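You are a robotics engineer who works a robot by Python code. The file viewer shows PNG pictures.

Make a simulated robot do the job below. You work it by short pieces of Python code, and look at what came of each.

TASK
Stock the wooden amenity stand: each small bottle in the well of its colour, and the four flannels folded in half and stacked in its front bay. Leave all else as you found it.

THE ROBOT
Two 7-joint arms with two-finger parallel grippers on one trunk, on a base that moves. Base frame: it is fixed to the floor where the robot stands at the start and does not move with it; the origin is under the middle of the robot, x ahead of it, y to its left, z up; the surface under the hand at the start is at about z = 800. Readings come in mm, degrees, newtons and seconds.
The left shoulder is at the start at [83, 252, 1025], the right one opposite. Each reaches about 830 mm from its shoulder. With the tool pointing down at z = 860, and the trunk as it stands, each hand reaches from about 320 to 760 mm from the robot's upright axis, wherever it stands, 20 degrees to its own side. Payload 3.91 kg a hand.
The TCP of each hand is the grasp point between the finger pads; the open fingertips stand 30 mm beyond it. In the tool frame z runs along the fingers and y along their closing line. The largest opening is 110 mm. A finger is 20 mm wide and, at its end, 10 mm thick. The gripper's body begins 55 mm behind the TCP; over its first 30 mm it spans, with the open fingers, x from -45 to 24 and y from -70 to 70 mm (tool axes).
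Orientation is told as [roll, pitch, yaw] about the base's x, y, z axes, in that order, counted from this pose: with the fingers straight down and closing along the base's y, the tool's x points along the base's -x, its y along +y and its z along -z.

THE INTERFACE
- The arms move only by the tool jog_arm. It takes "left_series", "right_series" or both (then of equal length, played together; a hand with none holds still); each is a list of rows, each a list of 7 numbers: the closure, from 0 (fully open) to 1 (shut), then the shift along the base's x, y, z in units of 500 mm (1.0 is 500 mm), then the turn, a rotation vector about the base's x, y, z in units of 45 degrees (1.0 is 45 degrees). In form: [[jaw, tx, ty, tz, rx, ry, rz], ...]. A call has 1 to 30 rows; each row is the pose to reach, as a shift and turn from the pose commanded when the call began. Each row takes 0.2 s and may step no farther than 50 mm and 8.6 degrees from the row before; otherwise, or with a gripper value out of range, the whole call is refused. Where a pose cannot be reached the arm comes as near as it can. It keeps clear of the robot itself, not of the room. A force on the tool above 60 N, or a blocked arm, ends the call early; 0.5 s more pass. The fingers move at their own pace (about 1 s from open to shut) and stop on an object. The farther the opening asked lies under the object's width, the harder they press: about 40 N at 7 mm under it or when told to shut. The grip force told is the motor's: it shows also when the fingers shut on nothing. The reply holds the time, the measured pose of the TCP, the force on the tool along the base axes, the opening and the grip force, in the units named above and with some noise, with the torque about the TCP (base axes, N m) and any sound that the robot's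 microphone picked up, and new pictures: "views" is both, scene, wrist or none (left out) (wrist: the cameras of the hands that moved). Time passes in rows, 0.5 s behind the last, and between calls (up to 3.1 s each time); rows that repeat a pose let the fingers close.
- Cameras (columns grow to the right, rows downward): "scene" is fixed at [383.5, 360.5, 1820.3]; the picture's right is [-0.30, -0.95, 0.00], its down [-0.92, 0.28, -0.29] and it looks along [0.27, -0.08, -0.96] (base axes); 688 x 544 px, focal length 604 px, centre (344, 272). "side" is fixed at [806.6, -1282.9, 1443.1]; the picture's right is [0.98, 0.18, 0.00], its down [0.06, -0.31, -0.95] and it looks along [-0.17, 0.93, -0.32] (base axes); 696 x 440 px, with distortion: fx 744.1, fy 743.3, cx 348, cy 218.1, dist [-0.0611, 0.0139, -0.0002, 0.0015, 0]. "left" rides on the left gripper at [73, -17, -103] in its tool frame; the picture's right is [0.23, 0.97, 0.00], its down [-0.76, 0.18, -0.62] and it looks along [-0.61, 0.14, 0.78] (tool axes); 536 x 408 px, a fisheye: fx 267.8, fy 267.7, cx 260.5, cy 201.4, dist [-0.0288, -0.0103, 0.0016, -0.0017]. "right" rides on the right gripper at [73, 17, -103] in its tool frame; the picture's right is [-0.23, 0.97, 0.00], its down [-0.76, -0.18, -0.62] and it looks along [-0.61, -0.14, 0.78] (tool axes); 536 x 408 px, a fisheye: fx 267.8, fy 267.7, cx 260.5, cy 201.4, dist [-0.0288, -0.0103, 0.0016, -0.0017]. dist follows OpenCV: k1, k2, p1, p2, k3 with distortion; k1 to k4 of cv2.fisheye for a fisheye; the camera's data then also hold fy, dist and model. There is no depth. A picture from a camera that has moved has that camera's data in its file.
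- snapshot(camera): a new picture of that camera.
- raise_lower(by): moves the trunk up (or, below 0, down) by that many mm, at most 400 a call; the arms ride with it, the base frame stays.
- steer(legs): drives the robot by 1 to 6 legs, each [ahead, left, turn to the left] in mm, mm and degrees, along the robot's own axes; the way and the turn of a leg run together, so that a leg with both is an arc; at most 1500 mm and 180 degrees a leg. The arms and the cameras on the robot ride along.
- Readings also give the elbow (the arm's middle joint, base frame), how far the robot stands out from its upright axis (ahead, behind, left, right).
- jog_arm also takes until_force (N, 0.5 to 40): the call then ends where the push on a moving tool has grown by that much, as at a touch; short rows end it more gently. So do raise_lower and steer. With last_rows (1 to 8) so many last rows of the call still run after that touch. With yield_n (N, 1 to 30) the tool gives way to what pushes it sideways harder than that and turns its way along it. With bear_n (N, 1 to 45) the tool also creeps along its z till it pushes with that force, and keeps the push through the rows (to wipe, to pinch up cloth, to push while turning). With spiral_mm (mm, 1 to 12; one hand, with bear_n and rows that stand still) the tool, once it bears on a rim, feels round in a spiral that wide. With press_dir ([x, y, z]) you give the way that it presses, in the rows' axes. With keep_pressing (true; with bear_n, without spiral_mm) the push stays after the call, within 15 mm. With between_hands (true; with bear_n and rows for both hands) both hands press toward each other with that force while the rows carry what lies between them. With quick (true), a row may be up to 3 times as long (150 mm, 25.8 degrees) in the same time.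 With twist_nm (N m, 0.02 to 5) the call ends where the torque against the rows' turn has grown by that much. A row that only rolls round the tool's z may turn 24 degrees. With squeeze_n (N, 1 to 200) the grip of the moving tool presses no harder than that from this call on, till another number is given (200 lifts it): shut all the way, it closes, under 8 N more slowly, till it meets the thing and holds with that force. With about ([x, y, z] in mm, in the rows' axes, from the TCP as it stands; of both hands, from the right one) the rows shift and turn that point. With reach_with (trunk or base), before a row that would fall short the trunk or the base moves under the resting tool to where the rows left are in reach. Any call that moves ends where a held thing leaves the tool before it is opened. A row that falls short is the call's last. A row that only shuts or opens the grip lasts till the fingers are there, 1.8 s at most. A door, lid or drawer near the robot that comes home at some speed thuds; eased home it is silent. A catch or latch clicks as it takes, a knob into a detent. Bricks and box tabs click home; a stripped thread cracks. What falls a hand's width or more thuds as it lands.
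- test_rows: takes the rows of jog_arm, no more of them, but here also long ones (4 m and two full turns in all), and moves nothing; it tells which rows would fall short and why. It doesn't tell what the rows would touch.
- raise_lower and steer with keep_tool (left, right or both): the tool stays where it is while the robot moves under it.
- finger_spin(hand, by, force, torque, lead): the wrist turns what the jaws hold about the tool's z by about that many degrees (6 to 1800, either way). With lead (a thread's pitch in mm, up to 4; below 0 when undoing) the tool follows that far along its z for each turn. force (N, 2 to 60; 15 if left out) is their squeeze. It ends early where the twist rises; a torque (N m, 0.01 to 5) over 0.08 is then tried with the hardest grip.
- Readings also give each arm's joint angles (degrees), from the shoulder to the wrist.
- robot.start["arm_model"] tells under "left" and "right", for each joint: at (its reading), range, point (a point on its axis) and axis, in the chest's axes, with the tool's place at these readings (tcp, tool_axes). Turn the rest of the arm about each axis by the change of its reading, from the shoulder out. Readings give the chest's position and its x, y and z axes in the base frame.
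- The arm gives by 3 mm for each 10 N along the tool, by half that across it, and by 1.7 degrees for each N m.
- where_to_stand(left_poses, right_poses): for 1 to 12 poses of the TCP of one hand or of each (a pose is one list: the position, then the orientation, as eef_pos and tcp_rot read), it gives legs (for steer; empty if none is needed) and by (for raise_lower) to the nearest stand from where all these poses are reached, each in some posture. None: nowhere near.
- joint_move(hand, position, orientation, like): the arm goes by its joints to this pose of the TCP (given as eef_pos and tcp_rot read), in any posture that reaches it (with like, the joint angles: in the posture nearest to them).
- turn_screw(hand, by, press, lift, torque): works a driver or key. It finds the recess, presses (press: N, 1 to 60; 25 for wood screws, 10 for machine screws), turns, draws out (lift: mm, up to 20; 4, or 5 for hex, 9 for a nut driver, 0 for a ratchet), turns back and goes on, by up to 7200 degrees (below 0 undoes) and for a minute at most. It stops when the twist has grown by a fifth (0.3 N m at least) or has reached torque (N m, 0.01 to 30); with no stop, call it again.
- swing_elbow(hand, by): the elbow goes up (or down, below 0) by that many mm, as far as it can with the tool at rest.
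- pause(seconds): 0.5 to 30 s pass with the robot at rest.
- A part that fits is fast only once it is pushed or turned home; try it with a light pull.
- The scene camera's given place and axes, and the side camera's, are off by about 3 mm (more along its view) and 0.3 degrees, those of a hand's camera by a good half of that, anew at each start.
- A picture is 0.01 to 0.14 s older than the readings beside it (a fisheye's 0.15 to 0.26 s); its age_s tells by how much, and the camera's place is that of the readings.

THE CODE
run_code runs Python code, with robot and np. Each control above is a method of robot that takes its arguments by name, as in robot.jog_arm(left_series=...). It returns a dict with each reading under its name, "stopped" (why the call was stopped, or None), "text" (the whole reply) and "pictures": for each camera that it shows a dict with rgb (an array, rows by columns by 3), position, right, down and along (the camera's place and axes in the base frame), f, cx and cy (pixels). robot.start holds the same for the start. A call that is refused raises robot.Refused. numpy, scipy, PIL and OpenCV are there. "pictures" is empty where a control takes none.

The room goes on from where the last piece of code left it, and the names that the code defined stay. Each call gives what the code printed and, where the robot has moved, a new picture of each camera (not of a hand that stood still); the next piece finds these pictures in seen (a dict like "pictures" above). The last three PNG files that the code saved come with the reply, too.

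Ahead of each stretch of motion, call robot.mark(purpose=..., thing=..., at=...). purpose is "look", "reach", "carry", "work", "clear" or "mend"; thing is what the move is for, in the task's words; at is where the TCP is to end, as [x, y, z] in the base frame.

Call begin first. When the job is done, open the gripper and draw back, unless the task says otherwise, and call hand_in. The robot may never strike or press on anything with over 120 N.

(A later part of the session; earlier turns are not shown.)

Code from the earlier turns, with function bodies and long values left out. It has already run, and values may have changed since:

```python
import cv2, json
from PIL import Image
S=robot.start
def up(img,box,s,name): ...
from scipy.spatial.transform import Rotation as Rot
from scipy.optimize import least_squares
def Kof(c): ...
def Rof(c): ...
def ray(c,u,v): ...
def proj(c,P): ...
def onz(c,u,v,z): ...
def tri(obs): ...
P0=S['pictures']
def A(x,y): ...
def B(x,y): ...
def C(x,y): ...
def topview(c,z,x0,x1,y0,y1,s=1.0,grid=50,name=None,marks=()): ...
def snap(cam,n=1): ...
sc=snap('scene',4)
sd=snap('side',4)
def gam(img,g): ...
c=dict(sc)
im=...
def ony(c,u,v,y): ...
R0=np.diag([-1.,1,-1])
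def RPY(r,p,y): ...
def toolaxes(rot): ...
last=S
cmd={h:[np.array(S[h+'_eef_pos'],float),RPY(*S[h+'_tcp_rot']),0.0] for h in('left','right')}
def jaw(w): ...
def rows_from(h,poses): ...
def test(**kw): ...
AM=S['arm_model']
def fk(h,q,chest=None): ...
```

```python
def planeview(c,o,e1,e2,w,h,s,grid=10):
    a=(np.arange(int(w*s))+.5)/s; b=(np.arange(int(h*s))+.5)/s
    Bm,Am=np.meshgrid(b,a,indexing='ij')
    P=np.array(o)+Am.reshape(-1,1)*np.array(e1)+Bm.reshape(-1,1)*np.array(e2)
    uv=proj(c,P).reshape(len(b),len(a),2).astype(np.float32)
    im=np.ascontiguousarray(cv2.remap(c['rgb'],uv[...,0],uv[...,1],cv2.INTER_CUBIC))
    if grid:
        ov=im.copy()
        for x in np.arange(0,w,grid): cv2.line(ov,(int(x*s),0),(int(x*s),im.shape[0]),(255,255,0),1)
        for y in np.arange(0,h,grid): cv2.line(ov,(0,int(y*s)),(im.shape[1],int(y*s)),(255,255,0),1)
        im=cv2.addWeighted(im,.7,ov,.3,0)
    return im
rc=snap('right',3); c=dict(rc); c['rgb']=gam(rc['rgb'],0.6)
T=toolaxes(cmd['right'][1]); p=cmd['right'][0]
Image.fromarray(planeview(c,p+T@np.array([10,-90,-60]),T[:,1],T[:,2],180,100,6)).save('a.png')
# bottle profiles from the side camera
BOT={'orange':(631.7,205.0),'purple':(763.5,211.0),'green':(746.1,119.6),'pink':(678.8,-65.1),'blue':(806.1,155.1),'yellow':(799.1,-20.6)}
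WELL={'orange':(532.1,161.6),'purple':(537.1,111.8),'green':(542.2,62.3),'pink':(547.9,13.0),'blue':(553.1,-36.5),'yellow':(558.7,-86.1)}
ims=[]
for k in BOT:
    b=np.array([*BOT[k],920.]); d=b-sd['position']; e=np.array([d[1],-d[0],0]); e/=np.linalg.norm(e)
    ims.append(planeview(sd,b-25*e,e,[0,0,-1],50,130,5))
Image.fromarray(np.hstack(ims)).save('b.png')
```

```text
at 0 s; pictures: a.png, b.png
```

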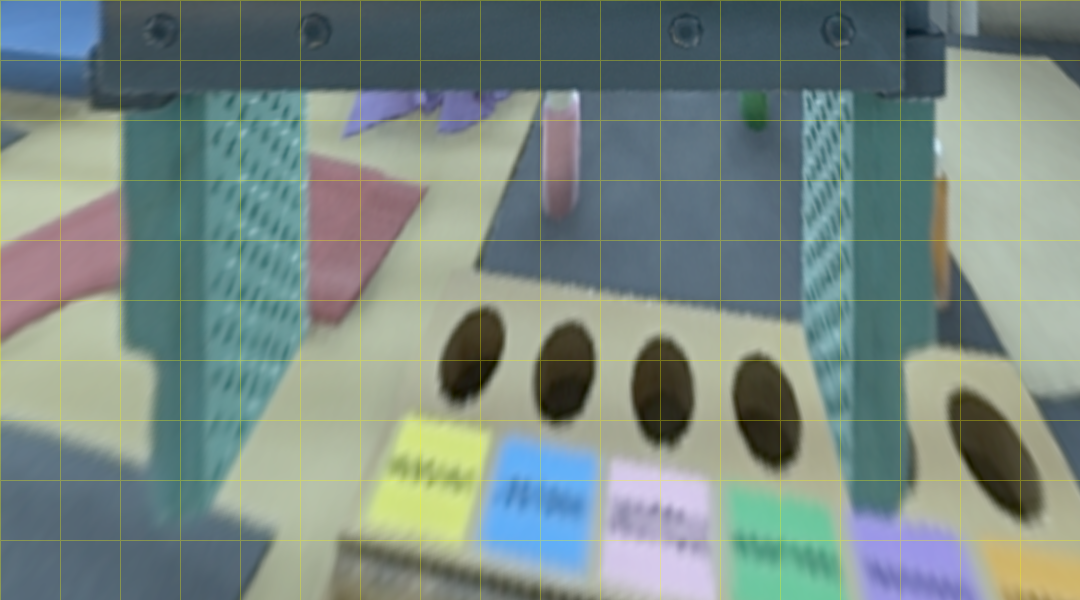

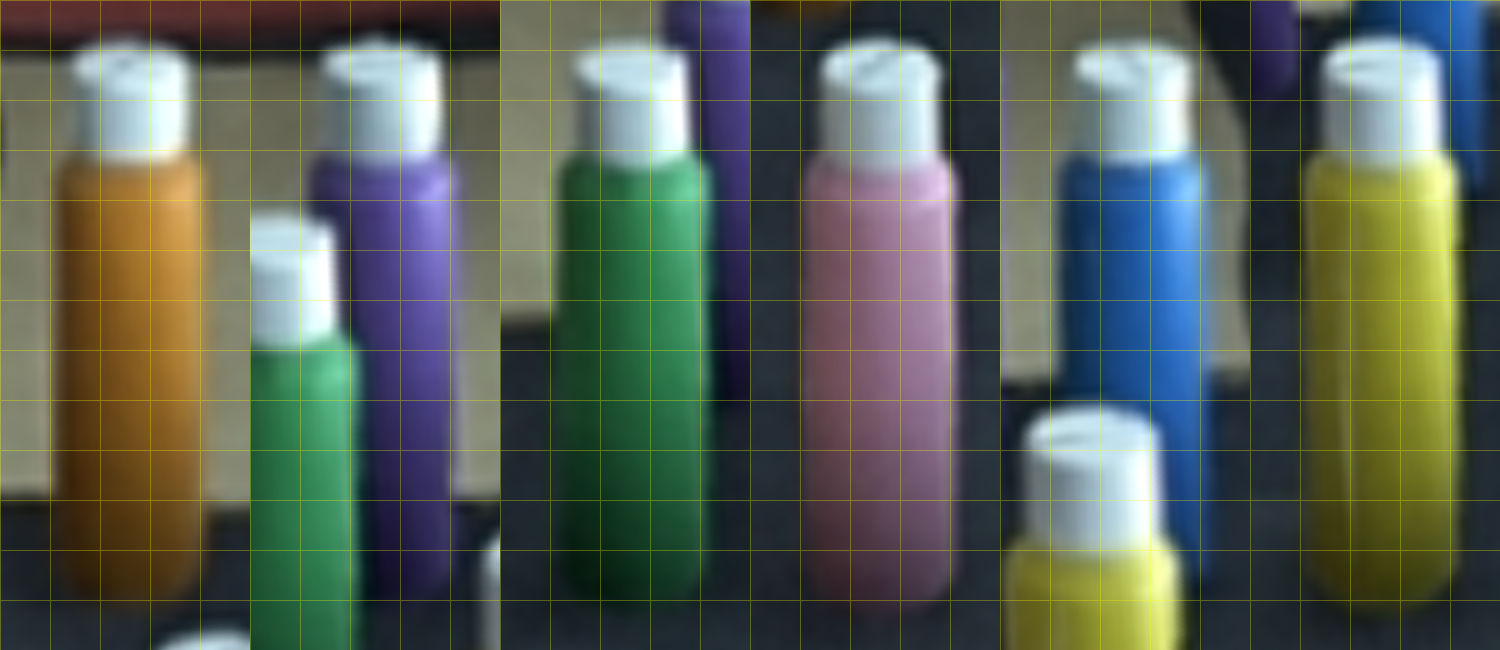

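```python
def chest_at(x,y,hd):
    Rz=RPY(0,0,hd).as_matrix(); cp=np.array(S['chest position'])-np.array([2,2.6,0])
    return (Rz@cp+np.array([x,y,0]),(Rz@np.array(S['chest axes']).T).T)
def ik(h,p,rot,q0,chest=None,w=0.02):
    T=toolaxes(rot); rg=np.array(AM[h]['range']); q0=np.clip(q0,rg[:,0]+1,rg[:,1]-1)
    def f(q):
        t,a,_=fk(h,q,chest)
        return np.r_[t-p,200*Rot.from_matrix(a@T.T).as_rotvec(),w*(q-q0)]
    r=least_squares(f,q0,bounds=(rg[:,0],rg[:,1]),max_nfev=60)
    return r.x,np.linalg.norm(r.fun[:6])
def gripTCP(xy,z,o,d=18):
    return np.array([xy[0],xy[1],z])-d*toolaxes(RPY(*o))[:,2]
o=[0,-25,6]
for nm,p,oo in [('pre',gripTCP(BOT['orange'],940,o),o),('g',gripTCP(BOT['orange'],875,o),o),('well',gripTCP(WELL['orange'],960,o),o),('pur',gripTCP(BOT['purple'],875,o),o),('blue',gripTCP(BOT['blue'],875,[0,-35,6]),[0,-35,6]),('bw',gripTCP(WELL['blue'],960,[0,-35,6]),[0,-35,6])]:
    for q0 in ([150,30,-80,70,120,-80,30],[150,30,80,70,-120,-80,30],[150,30,80,70,60,80,-150],[150,30,-80,70,-60,80,-150]):
        q,e=ik('left',p,RPY(*oo),np.array(q0,float))
        if e<2: print(nm,q,round(e,1),fk('left',q)[2][3])
```

```text
pre [ 144.3   38.  -100.3   95.3   83.5  -79.3   63.9] 0.0 [ 348.2  433.9 1116. ]
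pre [ 144.3   38.1 -100.3   95.3  -96.5   79.3 -116.1] 0.0 [ 348.1  434.  1116. ]
g [ 137.4   39.  -101.4   97.8   76.6  -75.    67.4] 0.0 [ 354.4  438.4 1082.2]
g [ 137.4   39.  -101.4   97.8 -103.4   75.  -112.6] 0.0 [ 354.3  438.6 1082.1]
well [148.9  39.5 -96.8 115.   86.1 -86.2  81.2] 0.0 [ 335.3  440.8 1136.4]
well [148.9  39.5 -96.8 115.1 -93.9  86.2 -98.8] 0.0 [ 335.2  440.9 1136.4]
pur [ 134.9   20.5 -105.6   54.6   88.4  -67.    42.2] 0.0 [ 401.   341.3 1076.1]
pur [ 147.5  -23.   138.9   54.6 -126.   -49.7  -12.8] 0.0 [ 380.6  140.2 1128.2]
pur [ 134.9   20.5 -105.6   54.6  -91.6   67.  -137.8] 0.0 [ 400.9  341.5 1076. ]
blue [ 132.8   10.3 -107.8   44.8   82.6  -58.4   46.6] 0.0 [ 413.3  283.2 1065. ]
blue [ 144.4  -23.   146.6   44.8 -140.3  -38.9    1.9] 0.0 [ 385.5  137.2 1109. ]
blue [ 132.8   10.3 -107.8   44.9  -97.4   58.5 -133.3] 0.0 [ 413.3  283.4 1065. ]
bw [ 150.4    5.3 -100.1   95.7   80.1  -83.5   96.9] 0.0 [ 385.6  253.6 1167. ]
bw [ 150.3    5.4 -100.1   95.7  -99.9   83.5  -83.1] 0.0 [ 385.6  253.7 1167. ]
at 0 s; pictures: none, as the robot has not moved
```

```python
from scipy.interpolate import PchipInterpolator
def plan(wps,v=42,w=7.5,acc=16,end=None):
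    # wps: {hand:[(pos,rpy,jaw),...]} same count for each hand
    D={}
    for h,L in wps.items():
        p0,r0,g0=cmd[h]; a=[np.r_[p0,r0.as_euler('xyz',degrees=True),g0]]
        for p,o,g in L:
            pr=a[-1]; a.append(np.r_[pr[:3] if p is None else p,pr[3:6] if o is None else o,pr[6] if g is None else g])
        D[h]=np.array(a)
    seg=np.max([np.maximum(np.linalg.norm(np.diff(a[:,:3],axis=0),axis=1),np.linalg.norm(np.diff(a[:,3:6],axis=0),axis=1)*v/w) for a in D.values()],axis=0)
    t=np.r_[0,np.cumsum(np.maximum(seg,1.0))]
    F={h:PchipInterpolator(t,a) for h,a in D.items()}
    tt=np.linspace(0,t[-1],600)
    ds=np.max([np.maximum(np.linalg.norm(np.diff(f(tt)[:,:3],axis=0),axis=1),np.linalg.norm(np.diff(f(tt)[:,3:6],axis=0),axis=1)*v/w) for f in F.values()],axis=0)
    s=np.r_[0,np.cumsum(np.maximum(ds,1e-6))]; L=s[-1]
    ea=end or acc
    sm=(s[1:]+s[:-1])/2
    vel=np.minimum(v,np.minimum(np.sqrt(2*acc*sm),np.sqrt(2*ea*(L-sm))))
    tm=np.r_[0,np.cumsum(np.diff(s)/np.maximum(vel,1e-3))]
    n=max(1,int(np.ceil(tm[-1])))
    ts=np.interp(np.arange(1,n+1)/n*tm[-1],tm,tt)
    return {h:[(x[:3],RPY(*x[3:6]),float(np.clip(x[6],0,1))) for x in f(ts)] for h,f in F.items()}
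def show(r,hs=('left','right')):
    print('t',r.get('time'),'stopped:',r['stopped'])
    for h in hs:
        if h+'_eef_pos' in r: print(h,'pos',np.array(r[h+'_eef_pos']),'cmd',cmd[h][0],'rot',r[h+'_tcp_rot'],'F',r[h+'_wrist_force'],'w',r[h+'_gripper_width'],'gf',r[h+'_grip_force'],'\n   q',r[h+'_joint angles'],'elb',r[h+'_elbow'])
    known=('left_','right_','time','trunk','robot x','stands','chest','at ')
    for l in r['text'].split('\n'):
        if not l.startswith(known): print('  >',l)
def sync(h,r):
    cmd[h][0]=np.array(r[h+'_eef_pos'],float); cmd[h][1]=RPY(*r[h+'_tcp_rot'])
def run(P,dry=False,check=True,**kw):
    global last
    a={h+'_series':rows_from(h,v) for h,v in P.items()}
    n=len(list(a.values())[0])
    if check or dry:
        t=robot.test_rows(**a)['text']
        if dry: print(n,'rows:',t); return
        if 'every row is in reach' not in t: raise RuntimeError(t)
    r=robot.jog_arm(**a,**kw); last=r
    for h,v in P.items():
        cmd[h][2]=v[-1][2]
        if r['stopped'] or 'bear_n' in kw: sync(h,r)
        else: cmd[h][0]=np.array(v[-1][0]); cmd[h][1]=v[-1][1]
    show(r,list(P)); return r
def go(wps,v=42,w=7.5,acc=16,end=None,hold=0,**kw):
    P=plan(wps,v,w,acc,end)
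    for h in P: P[h]+= [P[h][-1]]*hold
    return run(P,**kw)
def mark(purpose,thing,at): robot.mark(purpose=purpose,thing=thing,at=[float(x) for x in at])
oP=[0,-25,6]
G=gripTCP(BOT['pink'],875,oP); pre=G+np.array([-12,-1,50])
mark('reach','pink bottle',G)
r=go({'right':[(pre+np.array([-60,5,55]),[0,-20,5],jaw(70)),(pre,oP,jaw(56))]})
```

```text
t 2.4 stopped: None
right pos [660.1 -67.2 941. ] cmd [659.2 -66.9 941.3] rot [-0.1, -24.7, 6.1] F [-0.2, 0.4, 0.0] w 57.0 gf 0.0 
   q [139.2, 17.7, -97.5, 77.9, -95.8, 75.8, -124.3] elb [398.9, -325.1, 1104.9]
  > right joints allow a turn about the tool's z of: [300.0, -40.0]
at 3 s; pictures: scene, right, side
```

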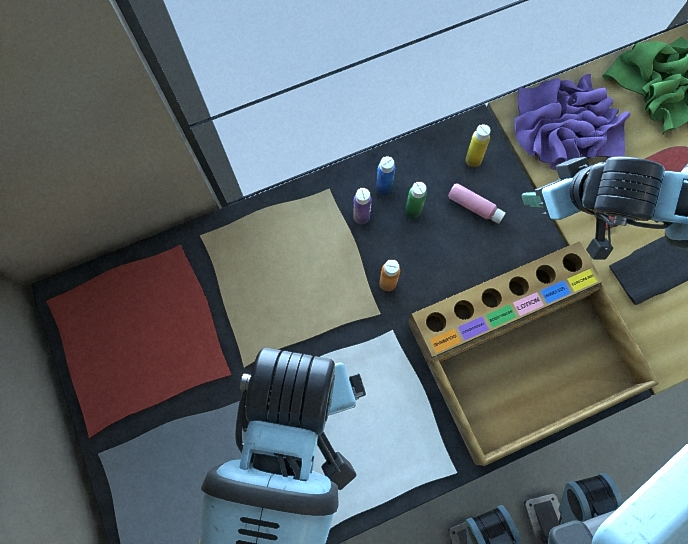

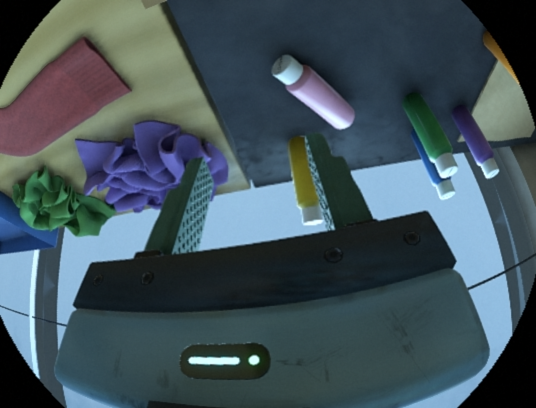

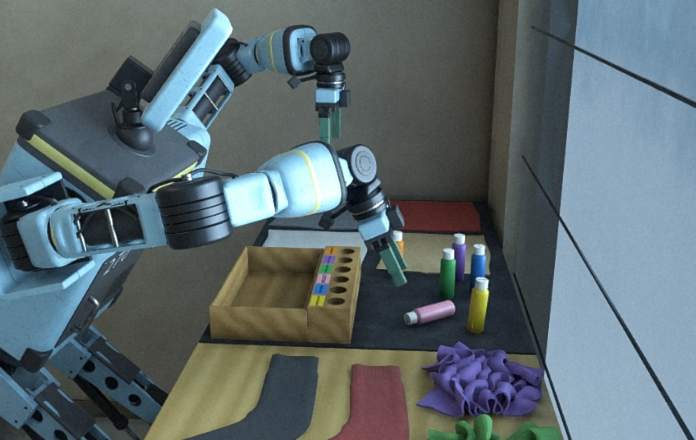

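```python
print(r['text'])
sv=cmd['right']; cmd['right']=[np.array(S['right_eef_pos'],float),RPY(*S['right_tcp_rot']),0.0]
P=plan({'right':[(pre+np.array([-60,5,55]),[0,-20,5],jaw(70)),(pre,oP,jaw(56))]}); cmd['right']=sv
for p,ro,g in P['right']: print(p,p+30*toolaxes(ro)[:,2],ro.as_euler('xyz',degrees=True),round(110*(1-g)))
sc=snap('scene',3); sd=snap('side',3); rc=snap('right',2)
up(sc['rgb'],(340,110,600,300),4,'a.png'); up(sd['rgb'],(360,210,510,350),7,'b.png')
```

```text
time: 2.4
left_eef_pos: [447.0, 393.8, 1083.0]
left_tcp_rot: [0.1, -0.5, 0.0]
left_wrist_force: [0.0, 0.0, 0.2]
left_ft_torque: [-0.01, 0.0, 0.01]
left_gripper_width: 110.1
left_grip_force: 0.1
left_joint angles: [18.3, 126.1, 34.2, 99.2, 126.3, -96.2, 27.2]
left_elbow: [165.0, 510.9, 1219.9]
right_eef_pos: [660.1, -67.2, 941.0]
right_tcp_rot: [-0.1, -24.7, 6.1]
right_wrist_force: [-0.2, 0.4, 0.0]
right_ft_torque: [-0.07, 0.0, -0.01]
right_gripper_width: 57.0
right_grip_force: 0.0
right_joint angles: [139.2, 17.7, -97.5, 77.9, -95.8, 75.8, -124.3]
right_elbow: [398.9, -325.1, 1104.9]
right joints allow a turn about the tool's z of: [300.0, -40.0]
trunk travel left (down, up): [-286.0, 229.0]
robot x, y, heading: [2.0, 2.6, 0.1]
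stands out: [680.0, 320.0, 590.0, 390.0]
chest position: [66.6, -0.0, 1036.3]
chest axes: [[0.8253, 0.0, -0.5646], [0.0, 1.0, 0.0], [0.5646, 0.0, 0.8253]]
[ 441.6  -16.2 1083.4] [ 441.9  -16.  1053.4] [ 0.4 -0.7 -0. ] 108
[ 459.8  -23.4 1076.5] [ 461.5  -23.2 1046.5] [ 0.3 -3.3  0.7] 104
[ 488.9  -34.3 1063.6] [ 492.7  -34.  1033.8] [ 0.2 -7.3  1.8] 97
[ 521.3  -44.9 1046.7] [ 527.2  -44.6 1017.3] [  0.1 -11.4   2.9] 89
[ 553.1  -53.6 1027.7] [560.9 -53.  998.7] [  0.  -15.2   3.9] 81
[ 584.3  -59.8 1006.9] [593.8 -59.  978.4] [  0.  -18.5   4.7] 74
[614.6 -63.7 984.3] [625.6 -62.7 956.4] [  0.  -21.4   5.3] 66
[639.4 -66.  961.6] [651.3 -64.9 934.1] [  0.  -23.5   5.7] 61
[653.9 -66.8 946.9] [666.4 -65.5 919.6] [ -0.  -24.6   5.9] 57
[659.2 -66.9 941.3] [671.8 -65.6 914.1] [  0. -25.   6.] 56
at 3 s; pictures: a.png, b.png
```

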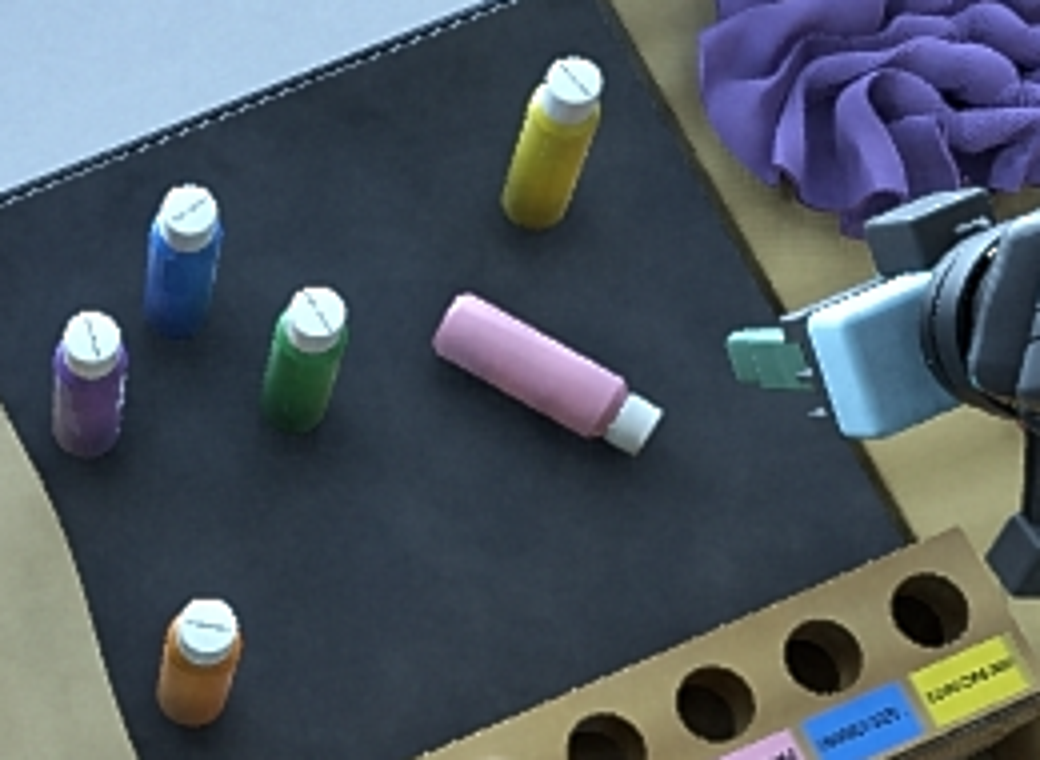

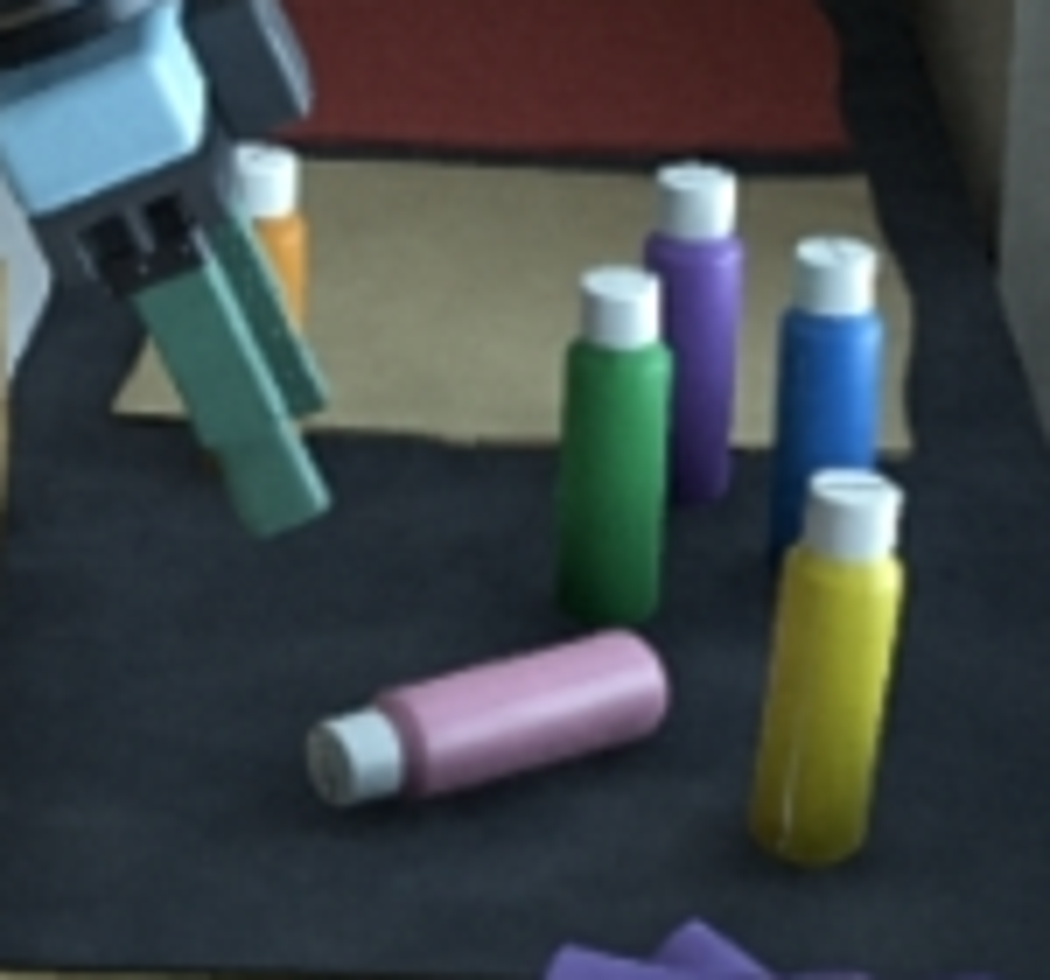

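```python
r=robot.pause(seconds=2.0); last=r; show(r,['right'])
sc=snap('scene',3); sd=snap('side',3); rc=snap('right',2)
up(sc['rgb'],(340,110,600,300),4,'a.png'); up(sd['rgb'],(360,210,510,350),7,'b.png')
```

```text
t 4.7 stopped: None
right pos [659.6 -67.1 941.4] cmd [659.2 -66.9 941.3] rot [-0.1, -24.8, 6.1] F [0.2, 0.0, 0.1] w 57.0 gf 0.1 
   q [139.3, 17.7, -97.5, 78.0, -95.8, 75.8, -124.2] elb [398.9, -325.1, 1104.9]
at 5 s; pictures: scene, side, a.png, b.png
```

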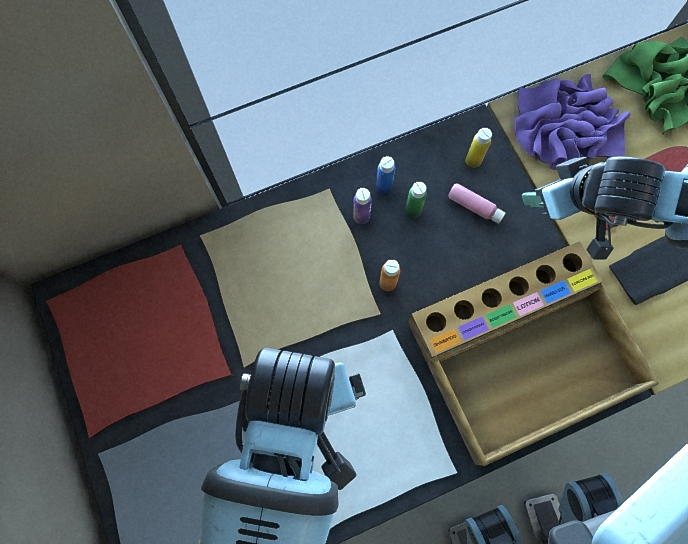

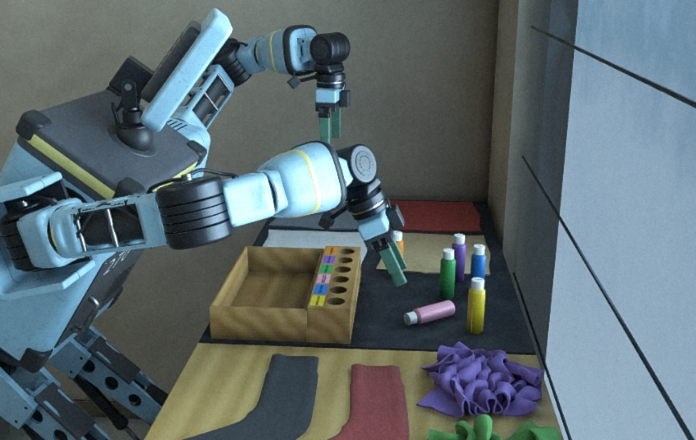

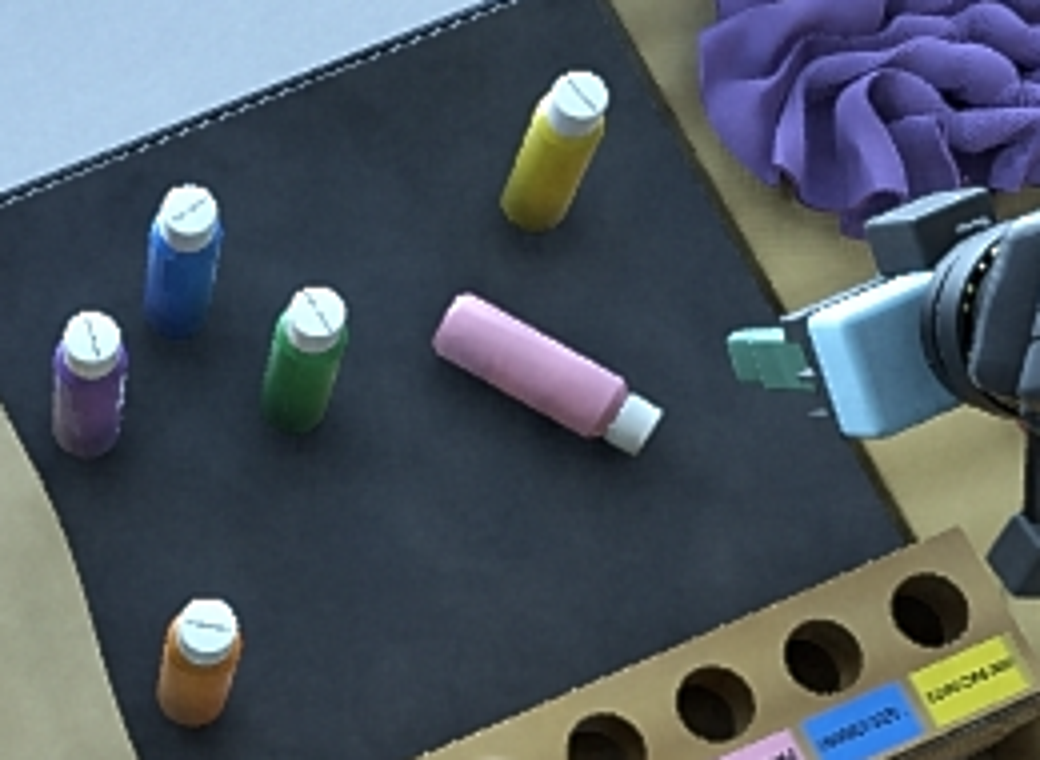

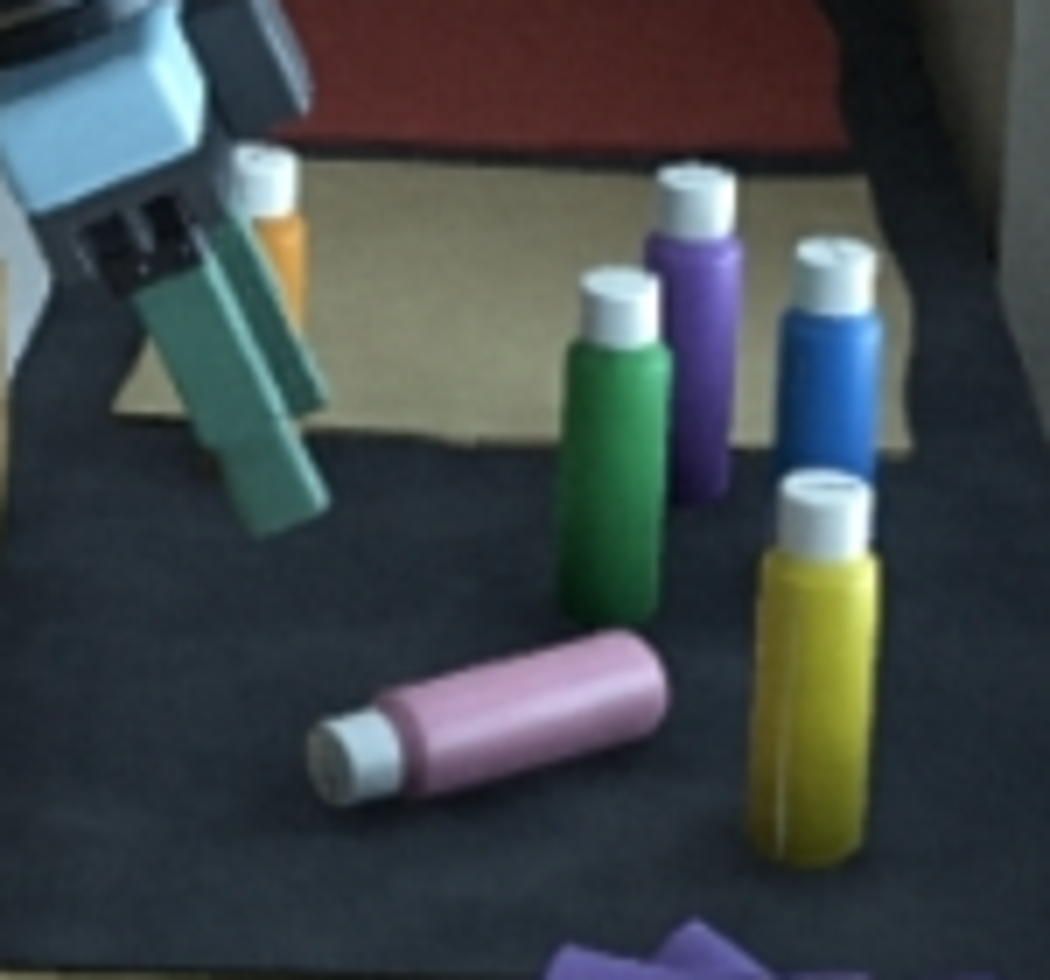

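```python
a=topview(sc,819,640,840,-90,80,4,grid=20); b=topview(rc,819,640,840,-90,80,4,grid=20)
Image.fromarray(np.hstack([a,b])).save('a.png')
def A2(x,y): return (340+(x+.5)/4-.5,110+(y+.5)/4-.5)
def B2(x,y): return (360+(x+.5)/7-.5,210+(y+.5)/7-.5)
print('yellow',*tri([(sc,*A2(580,96)),(sd,*B2(826,485))]))
print('pinkcap',*tri([(sc,*A2(650,434)),(sd,*B2(330,765))]))
```

```text
yellow [807.4 -20.1 907.2] [1.3 1.3]
pinkcap [681.6 -26.  818.6] [1.1 1.1]
at 5 s; pictures: a.png
```

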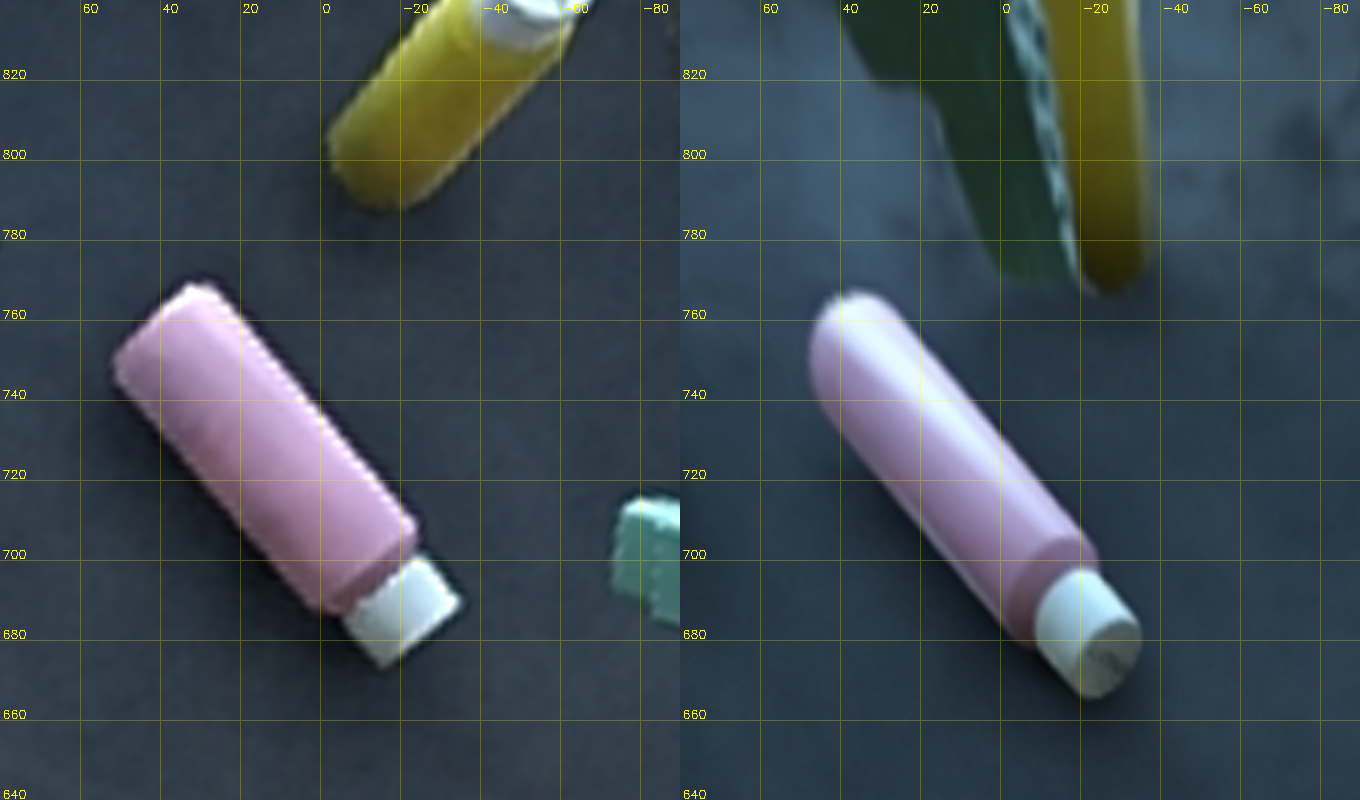

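```python
BOT['yellow']=(807.4,-20.1)
def HTS(hd,t,s): return Rot.from_euler('ZYZ',[hd,-t,s],degrees=True)
def plan2(wps,conv,start,v=42,w=8.0,acc=16,end=None):
    # like plan, but the orientation is interpolated in own parameters (start: those of the present pose)
    D={}
    for h,L in wps.items():
        p0,r0,g0=cmd[h]; a=[np.r_[p0,start[h],g0]]
        for p,o,g in L:
            pr=a[-1]; a.append(np.r_[pr[:3] if p is None else p,pr[3:6] if o is None else o,pr[6] if g is None else g])
        D[h]=np.array(a)
    seg=np.max([np.maximum(np.linalg.norm(np.diff(a[:,:3],axis=0),axis=1),np.linalg.norm(np.diff(a[:,3:6],axis=0),axis=1)*v/w) for a in D.values()],axis=0)
    t=np.r_[0,np.cumsum(np.maximum(seg,1.0))]
    F={h:PchipInterpolator(t,a) for h,a in D.items()}
    tt=np.linspace(0,t[-1],400); dd=[]
    for f in F.values():
        X=f(tt); Rs=Rot.concatenate([conv(*x[3:6]) for x in X])
        dd.append(np.maximum(np.linalg.norm(np.diff(X[:,:3],axis=0),axis=1),np.degrees((Rs[1:]*Rs[:-1].inv()).magnitude())*v/w))
    s=np.r_[0,np.cumsum(np.maximum(np.max(dd,axis=0),1e-6))]; L=s[-1]; ea=end or acc; sm=(s[1:]+s[:-1])/2
    vel=np.minimum(v,np.minimum(np.sqrt(2*acc*sm),np.sqrt(2*ea*(L-sm))))
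    tm=np.r_[0,np.cumsum(np.diff(s)/np.maximum(vel,1e-3))]; n=max(1,int(np.ceil(tm[-1])))
    ts=np.interp(np.arange(1,n+1)/n*tm[-1],tm,tt)
    return {h:[(x[:3],conv(*x[3:6]),float(np.clip(x[6],0,1))) for x in f(ts)] for h,f in F.items()}
hp=[40.8,35,-180]; Rp=HTS(*hp); zt=toolaxes(Rp)[:,2]
dvec=np.array([np.cos(np.radians(40.8)),np.sin(np.radians(40.8)),0])
axp=np.array([707.5,-2.5,819.])
Gp=axp-24.5*zt; print(Gp,Gp+30*zt,Rp.as_euler('xyz',degrees=True))
prep=Gp+np.array([-8,-7,55])
# whole sequence test
seq=[(cmd['right'][0],HTS(15,27,-60),.5),(prep+[0,0,30],HTS(30,32,-120),.5),(prep,Rp,.5),(Gp,Rp,.5),(Gp+[0,0,110],Rp,.5)]
for hd in (10,25):
    Rw=HTS(hd,55,0); Wp=np.array([*WELL['pink'],950.])-24.5*toolaxes(Rw)[:,2]
    s2=seq+[((Gp+Wp)/2+[0,0,100],HTS(30,45,-90),.5),(Wp+[0,0,20],Rw,.5),(Wp-[0,0,45],Rw,.5)]
    print(hd,robot.test_rows(right_series=rows_from('right',s2))['text'])
P=plan2({'right':[(prep+[-8,-7,45],[30,32,-130],jaw(58)),(prep,hp,jaw(58))]},HTS,{'right':[6,25,0]},w=8.3,acc=22)
run(P,dry=True)
```

```text
[696.9 -11.7 839.1] [709.9  -0.4 814.5] [   0.    35.  -139.2]
10 every row is in reach
25 every row is in reach
20 rows: every row is in reach
at 5 s; pictures: scene, side
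```

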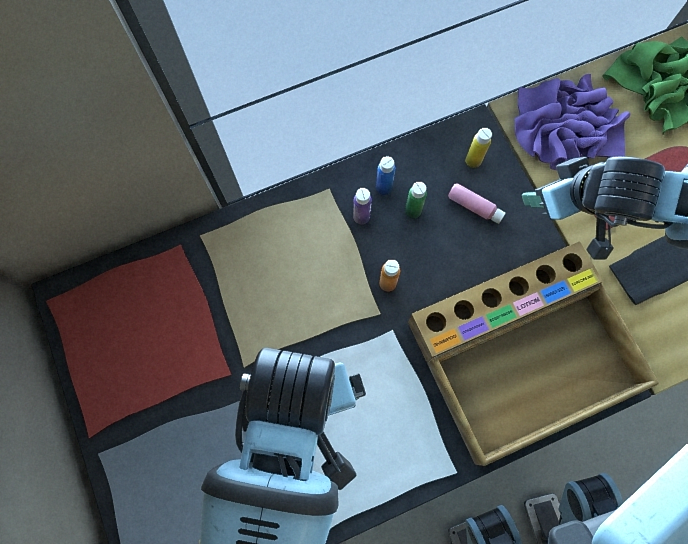

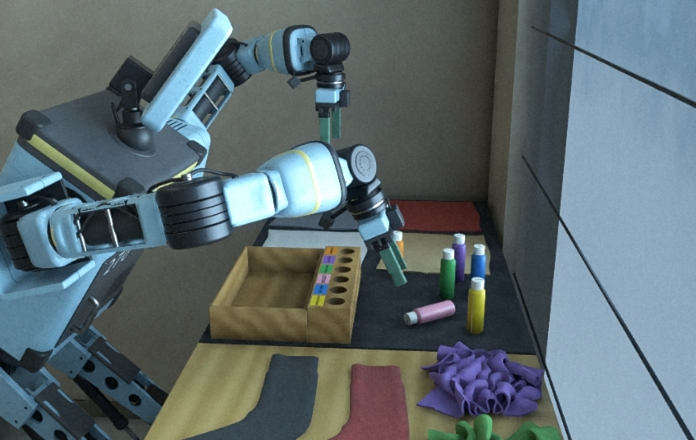

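```python
mark('mend','fallen pink bottle',Gp)
r=run(P)
rc=snap('right',2)
im=topview(rc,819,640,840,-90,80,4,grid=20,marks=[axp,axp+60*dvec,axp-36*dvec],name='a.png')
```

```text
t 9.1 stopped: None
right pos [689.1 -19.1 894.1] cmd [688.9 -18.7 894.1] rot [-0.2, 34.9, -139.2] F [0.4, 0.0, 0.0] w 57.0 gf 0.0 
   q [125.2, 18.0, -86.8, 73.5, -99.7, 59.8, 17.0] elb [409.1, -326.0, 1031.0]
  > right joints allow a turn about the tool's z of: [160.0, -190.0]
at 9 s; pictures: scene, right, side, a.png
```

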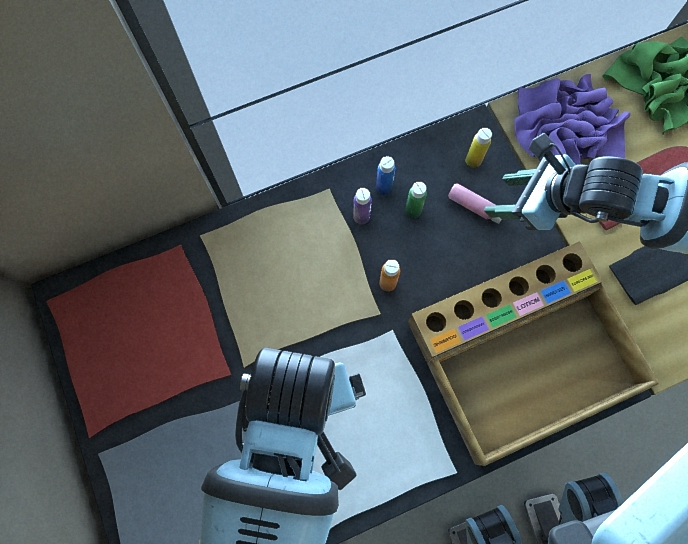

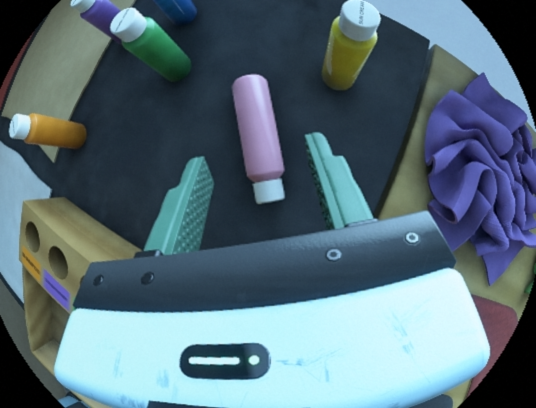

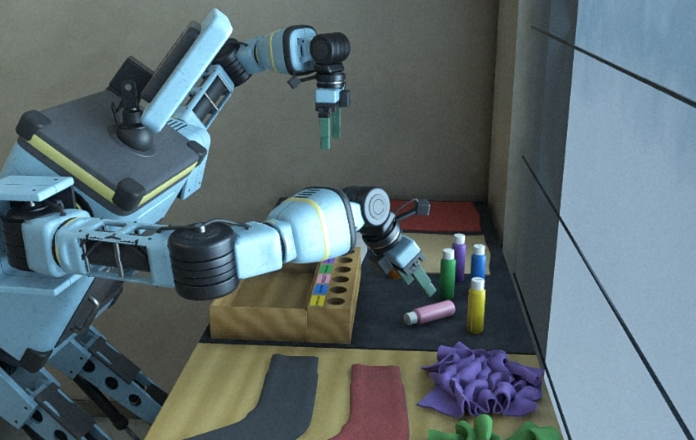

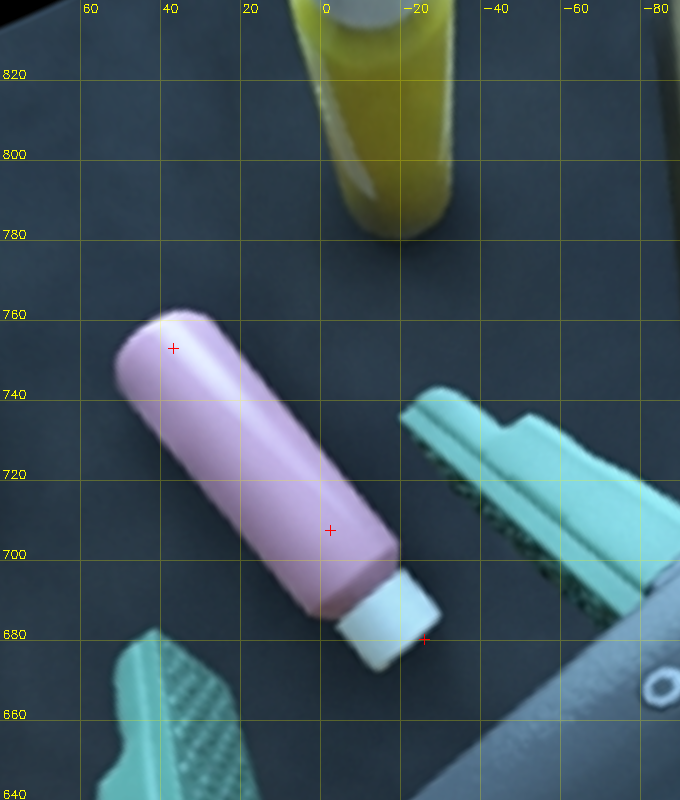

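```python
LOG=[rc]
def overlay(c,curves,box=None,s=3,name=None,g=0.8):
    img=gam(c['rgb'],g); box=box or (0,0,img.shape[1],img.shape[0]); x0,y0,x1,y1=box
    im=np.ascontiguousarray(cv2.resize(img[y0:y1,x0:x1],None,fx=s,fy=s,interpolation=cv2.INTER_CUBIC))
    for cu in curves:
        uv=np.atleast_2d(proj(c,cu)); q=((uv-[x0,y0]+.5)*s-.5)
        for p in q:
            if np.all(np.abs(p)<5000): cv2.circle(im,(int(round(p[0])),int(round(p[1]))),1,(255,0,0),-1)
    if name: Image.fromarray(im).save(name)
    return im
def circ(c,r,n=24,ax=(0,0,1)):
    ax=np.array(ax,float); ax/=np.linalg.norm(ax); e1=np.cross(ax,[0.3,0.9,0.1]); e1/=np.linalg.norm(e1); e2=np.cross(ax,e1)
    a=np.arange(n)*2*np.pi/n; return np.array(c,float)+r*(np.outer(np.cos(a),e1)+np.outer(np.sin(a),e2))
def world_curves(skip=()):
    cs=[circ([*WELL[k],873],16.3) for k in WELL]
    for k in BOT:
        if k not in skip: cs+=[circ([*BOT[k],907],11.5),circ([*BOT[k],808],15)]
    return cs
pc=np.array([681.5,-25.6,819.])
cs=world_curves(['pink'])+[circ(pc,11.5,ax=dvec),circ(pc+100*dvec,15,ax=dvec)]
overlay(rc,cs,(0,0,420,300),3,'a.png')
def shifted(c,d):
    c=dict(c); c['position']=np.array(c['position'])+d; return c
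overlay(shifted(rc,np.array([2,-2,5])),cs,(0,0,420,300),3,'b.png')
print(rc['position'])
```

```text
[ 701.4  -31.8 1020.4]
at 9 s; pictures: a.png, b.png
```

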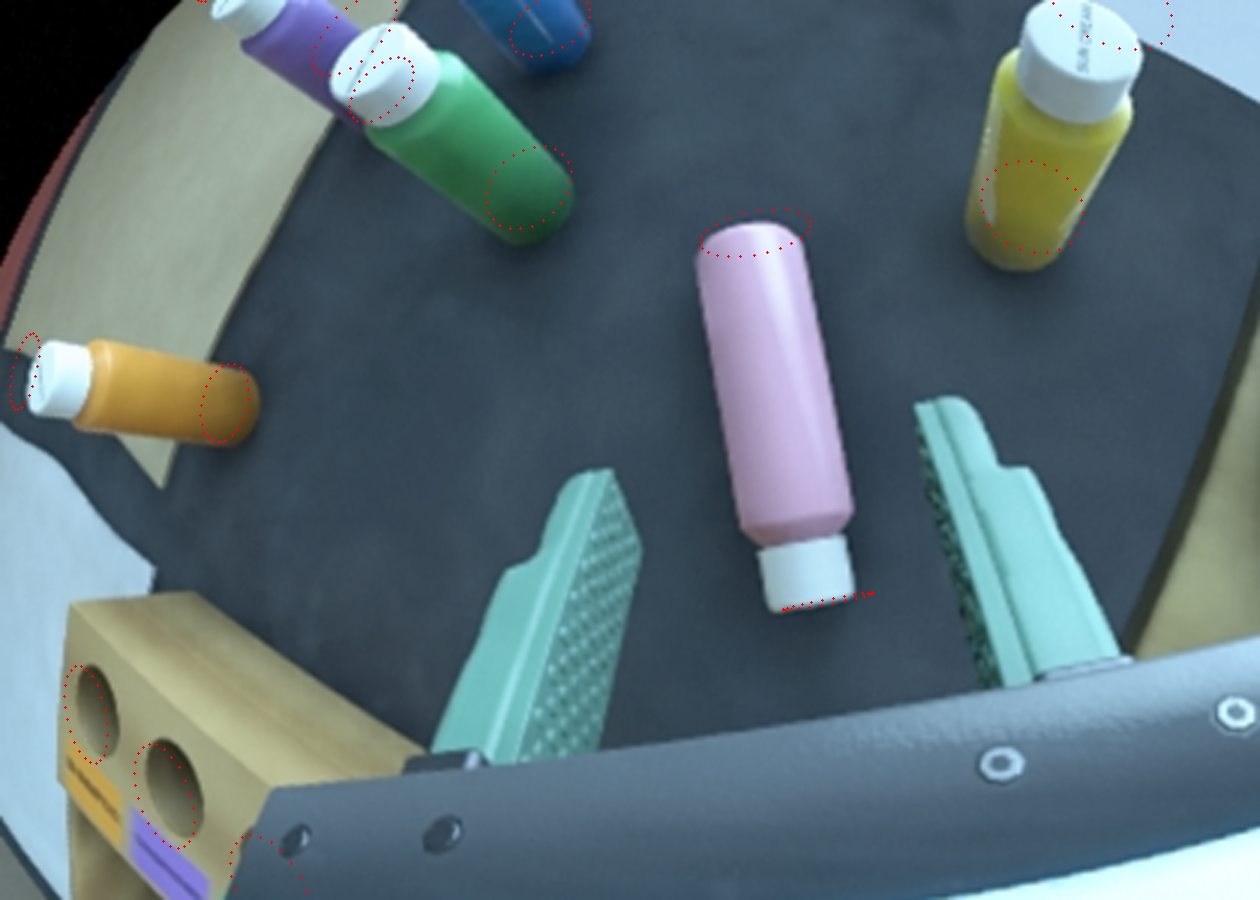

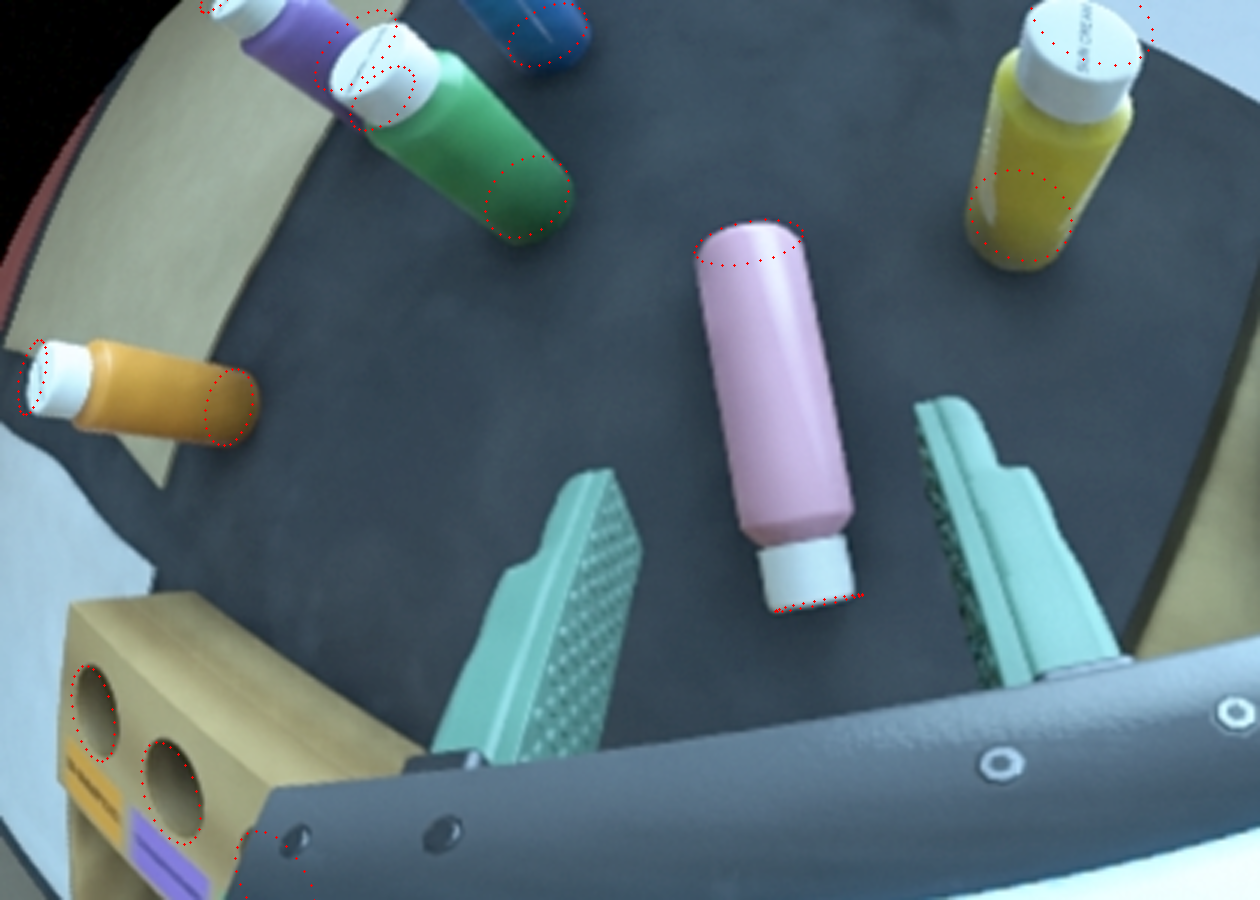

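```python
def f3(x,y,s=3,o=(0,0)): return np.array([o[0]+(x+.5)/s-.5,o[1]+(y+.5)/s-.5])
T=toolaxes(RPY(*last['right_tcp_rot'])); p=np.array(last['right_eef_pos'])
tips=[((10,28.5,30),(916,404)),((10,-28.5,30),(611,470)),((-10,-28.5,30),(642,549))]
for t,uv in tips: print(t,proj(rc,p+T@np.array(t)),f3(*uv))
obs=[([*BOT['yellow'],907],(1082,42)),([*BOT['green'],907],(367,60)),([*BOT['orange'],907],(38,380)),([*WELL['orange'],873],(98,711)),([*WELL['purple'],873],(175,788)),(pc,(811,605))]
def camadj(c,x):
    c=dict(c); c['position']=np.array(c['position'])+x[:3]
    if len(x)>3:
        Rr=Rot.from_rotvec(np.radians(x[3:6]))
        for k in('right','down','along'): c[k]=Rr.apply(np.array(c[k],float))
    return c
def res(x): return np.r_[np.concatenate([proj(camadj(rc,x),P_)-f3(*uv) for P_,uv in obs]),x[3:]/0.4]
o_=least_squares(res,np.zeros(6)); print(o_.x,o_.fun)
def res2(x): return np.r_[np.concatenate([proj(camadj(rc,np.r_[x,o_.x[3:]]),p+T@np.array(t))-f3(*uv) for t,uv in tips]),x/3]
o2=least_squares(res2,np.zeros(3)); print(o2.x,T.T@o2.x,o2.fun)
```

```text
(10, 28.5, 30) [306.5 134.1] [305.  134.3]
(10, -28.5, 30) [207.1 155. ] [203.3 156.3]
(-10, -28.5, 30) [217.9 182.9] [213.7 182.7]
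[ 2.9 -1.9 11.5 -0.3 -0.3  0.3] [ 0.1 -0.2 -1.   0.6  0.8 -0.6 -0.  -0.1  0.1  0.4  0.5 -0.1 -0.8 -0.8  0.7]
[ 0.4 -0.1 -2.3] [-1.1  0.3  2. ] [-0.6  0.1  0.1 -1.1  0.6  1.   0.1 -0.  -0.8]
at 9 s; pictures: none, as the robot has not moved
```

```python
def finger_curves(h,r=None,off=np.zeros(3)):
    r=r or last
    T=toolaxes(RPY(*r[h+'_tcp_rot'])); p=np.array(r[h+'_eef_pos'])+off; w=r[h+'_gripper_width']/2; cs=[]
    for sg in(-1,1):
        for x in(-10,10):
            for y in (w,w+9):
                cs.append(np.array([p+T@np.array([x,sg*y,z]) for z in np.linspace(0,30,9)]))
        cs.append(np.array([p+T@np.array([x,sg*(w+9),30]) for x in np.linspace(-10,10,7)]))
    return cs
sc=snap('scene',3); sd=snap('side',3)
a=overlay(sc,finger_curves('right'),(470,155,550,235),8); b=overlay(sd,finger_curves('right'),(380,235,460,315),8)
c=overlay(P0['side'],finger_curves('right',S)+finger_curves('left',S),(245,100,365,205),6)
Image.fromarray(np.hstack([a,b])).save('a.png'); Image.fromarray(c).save('b.png')
```

```text
at 9 s; pictures: a.png, b.png
```

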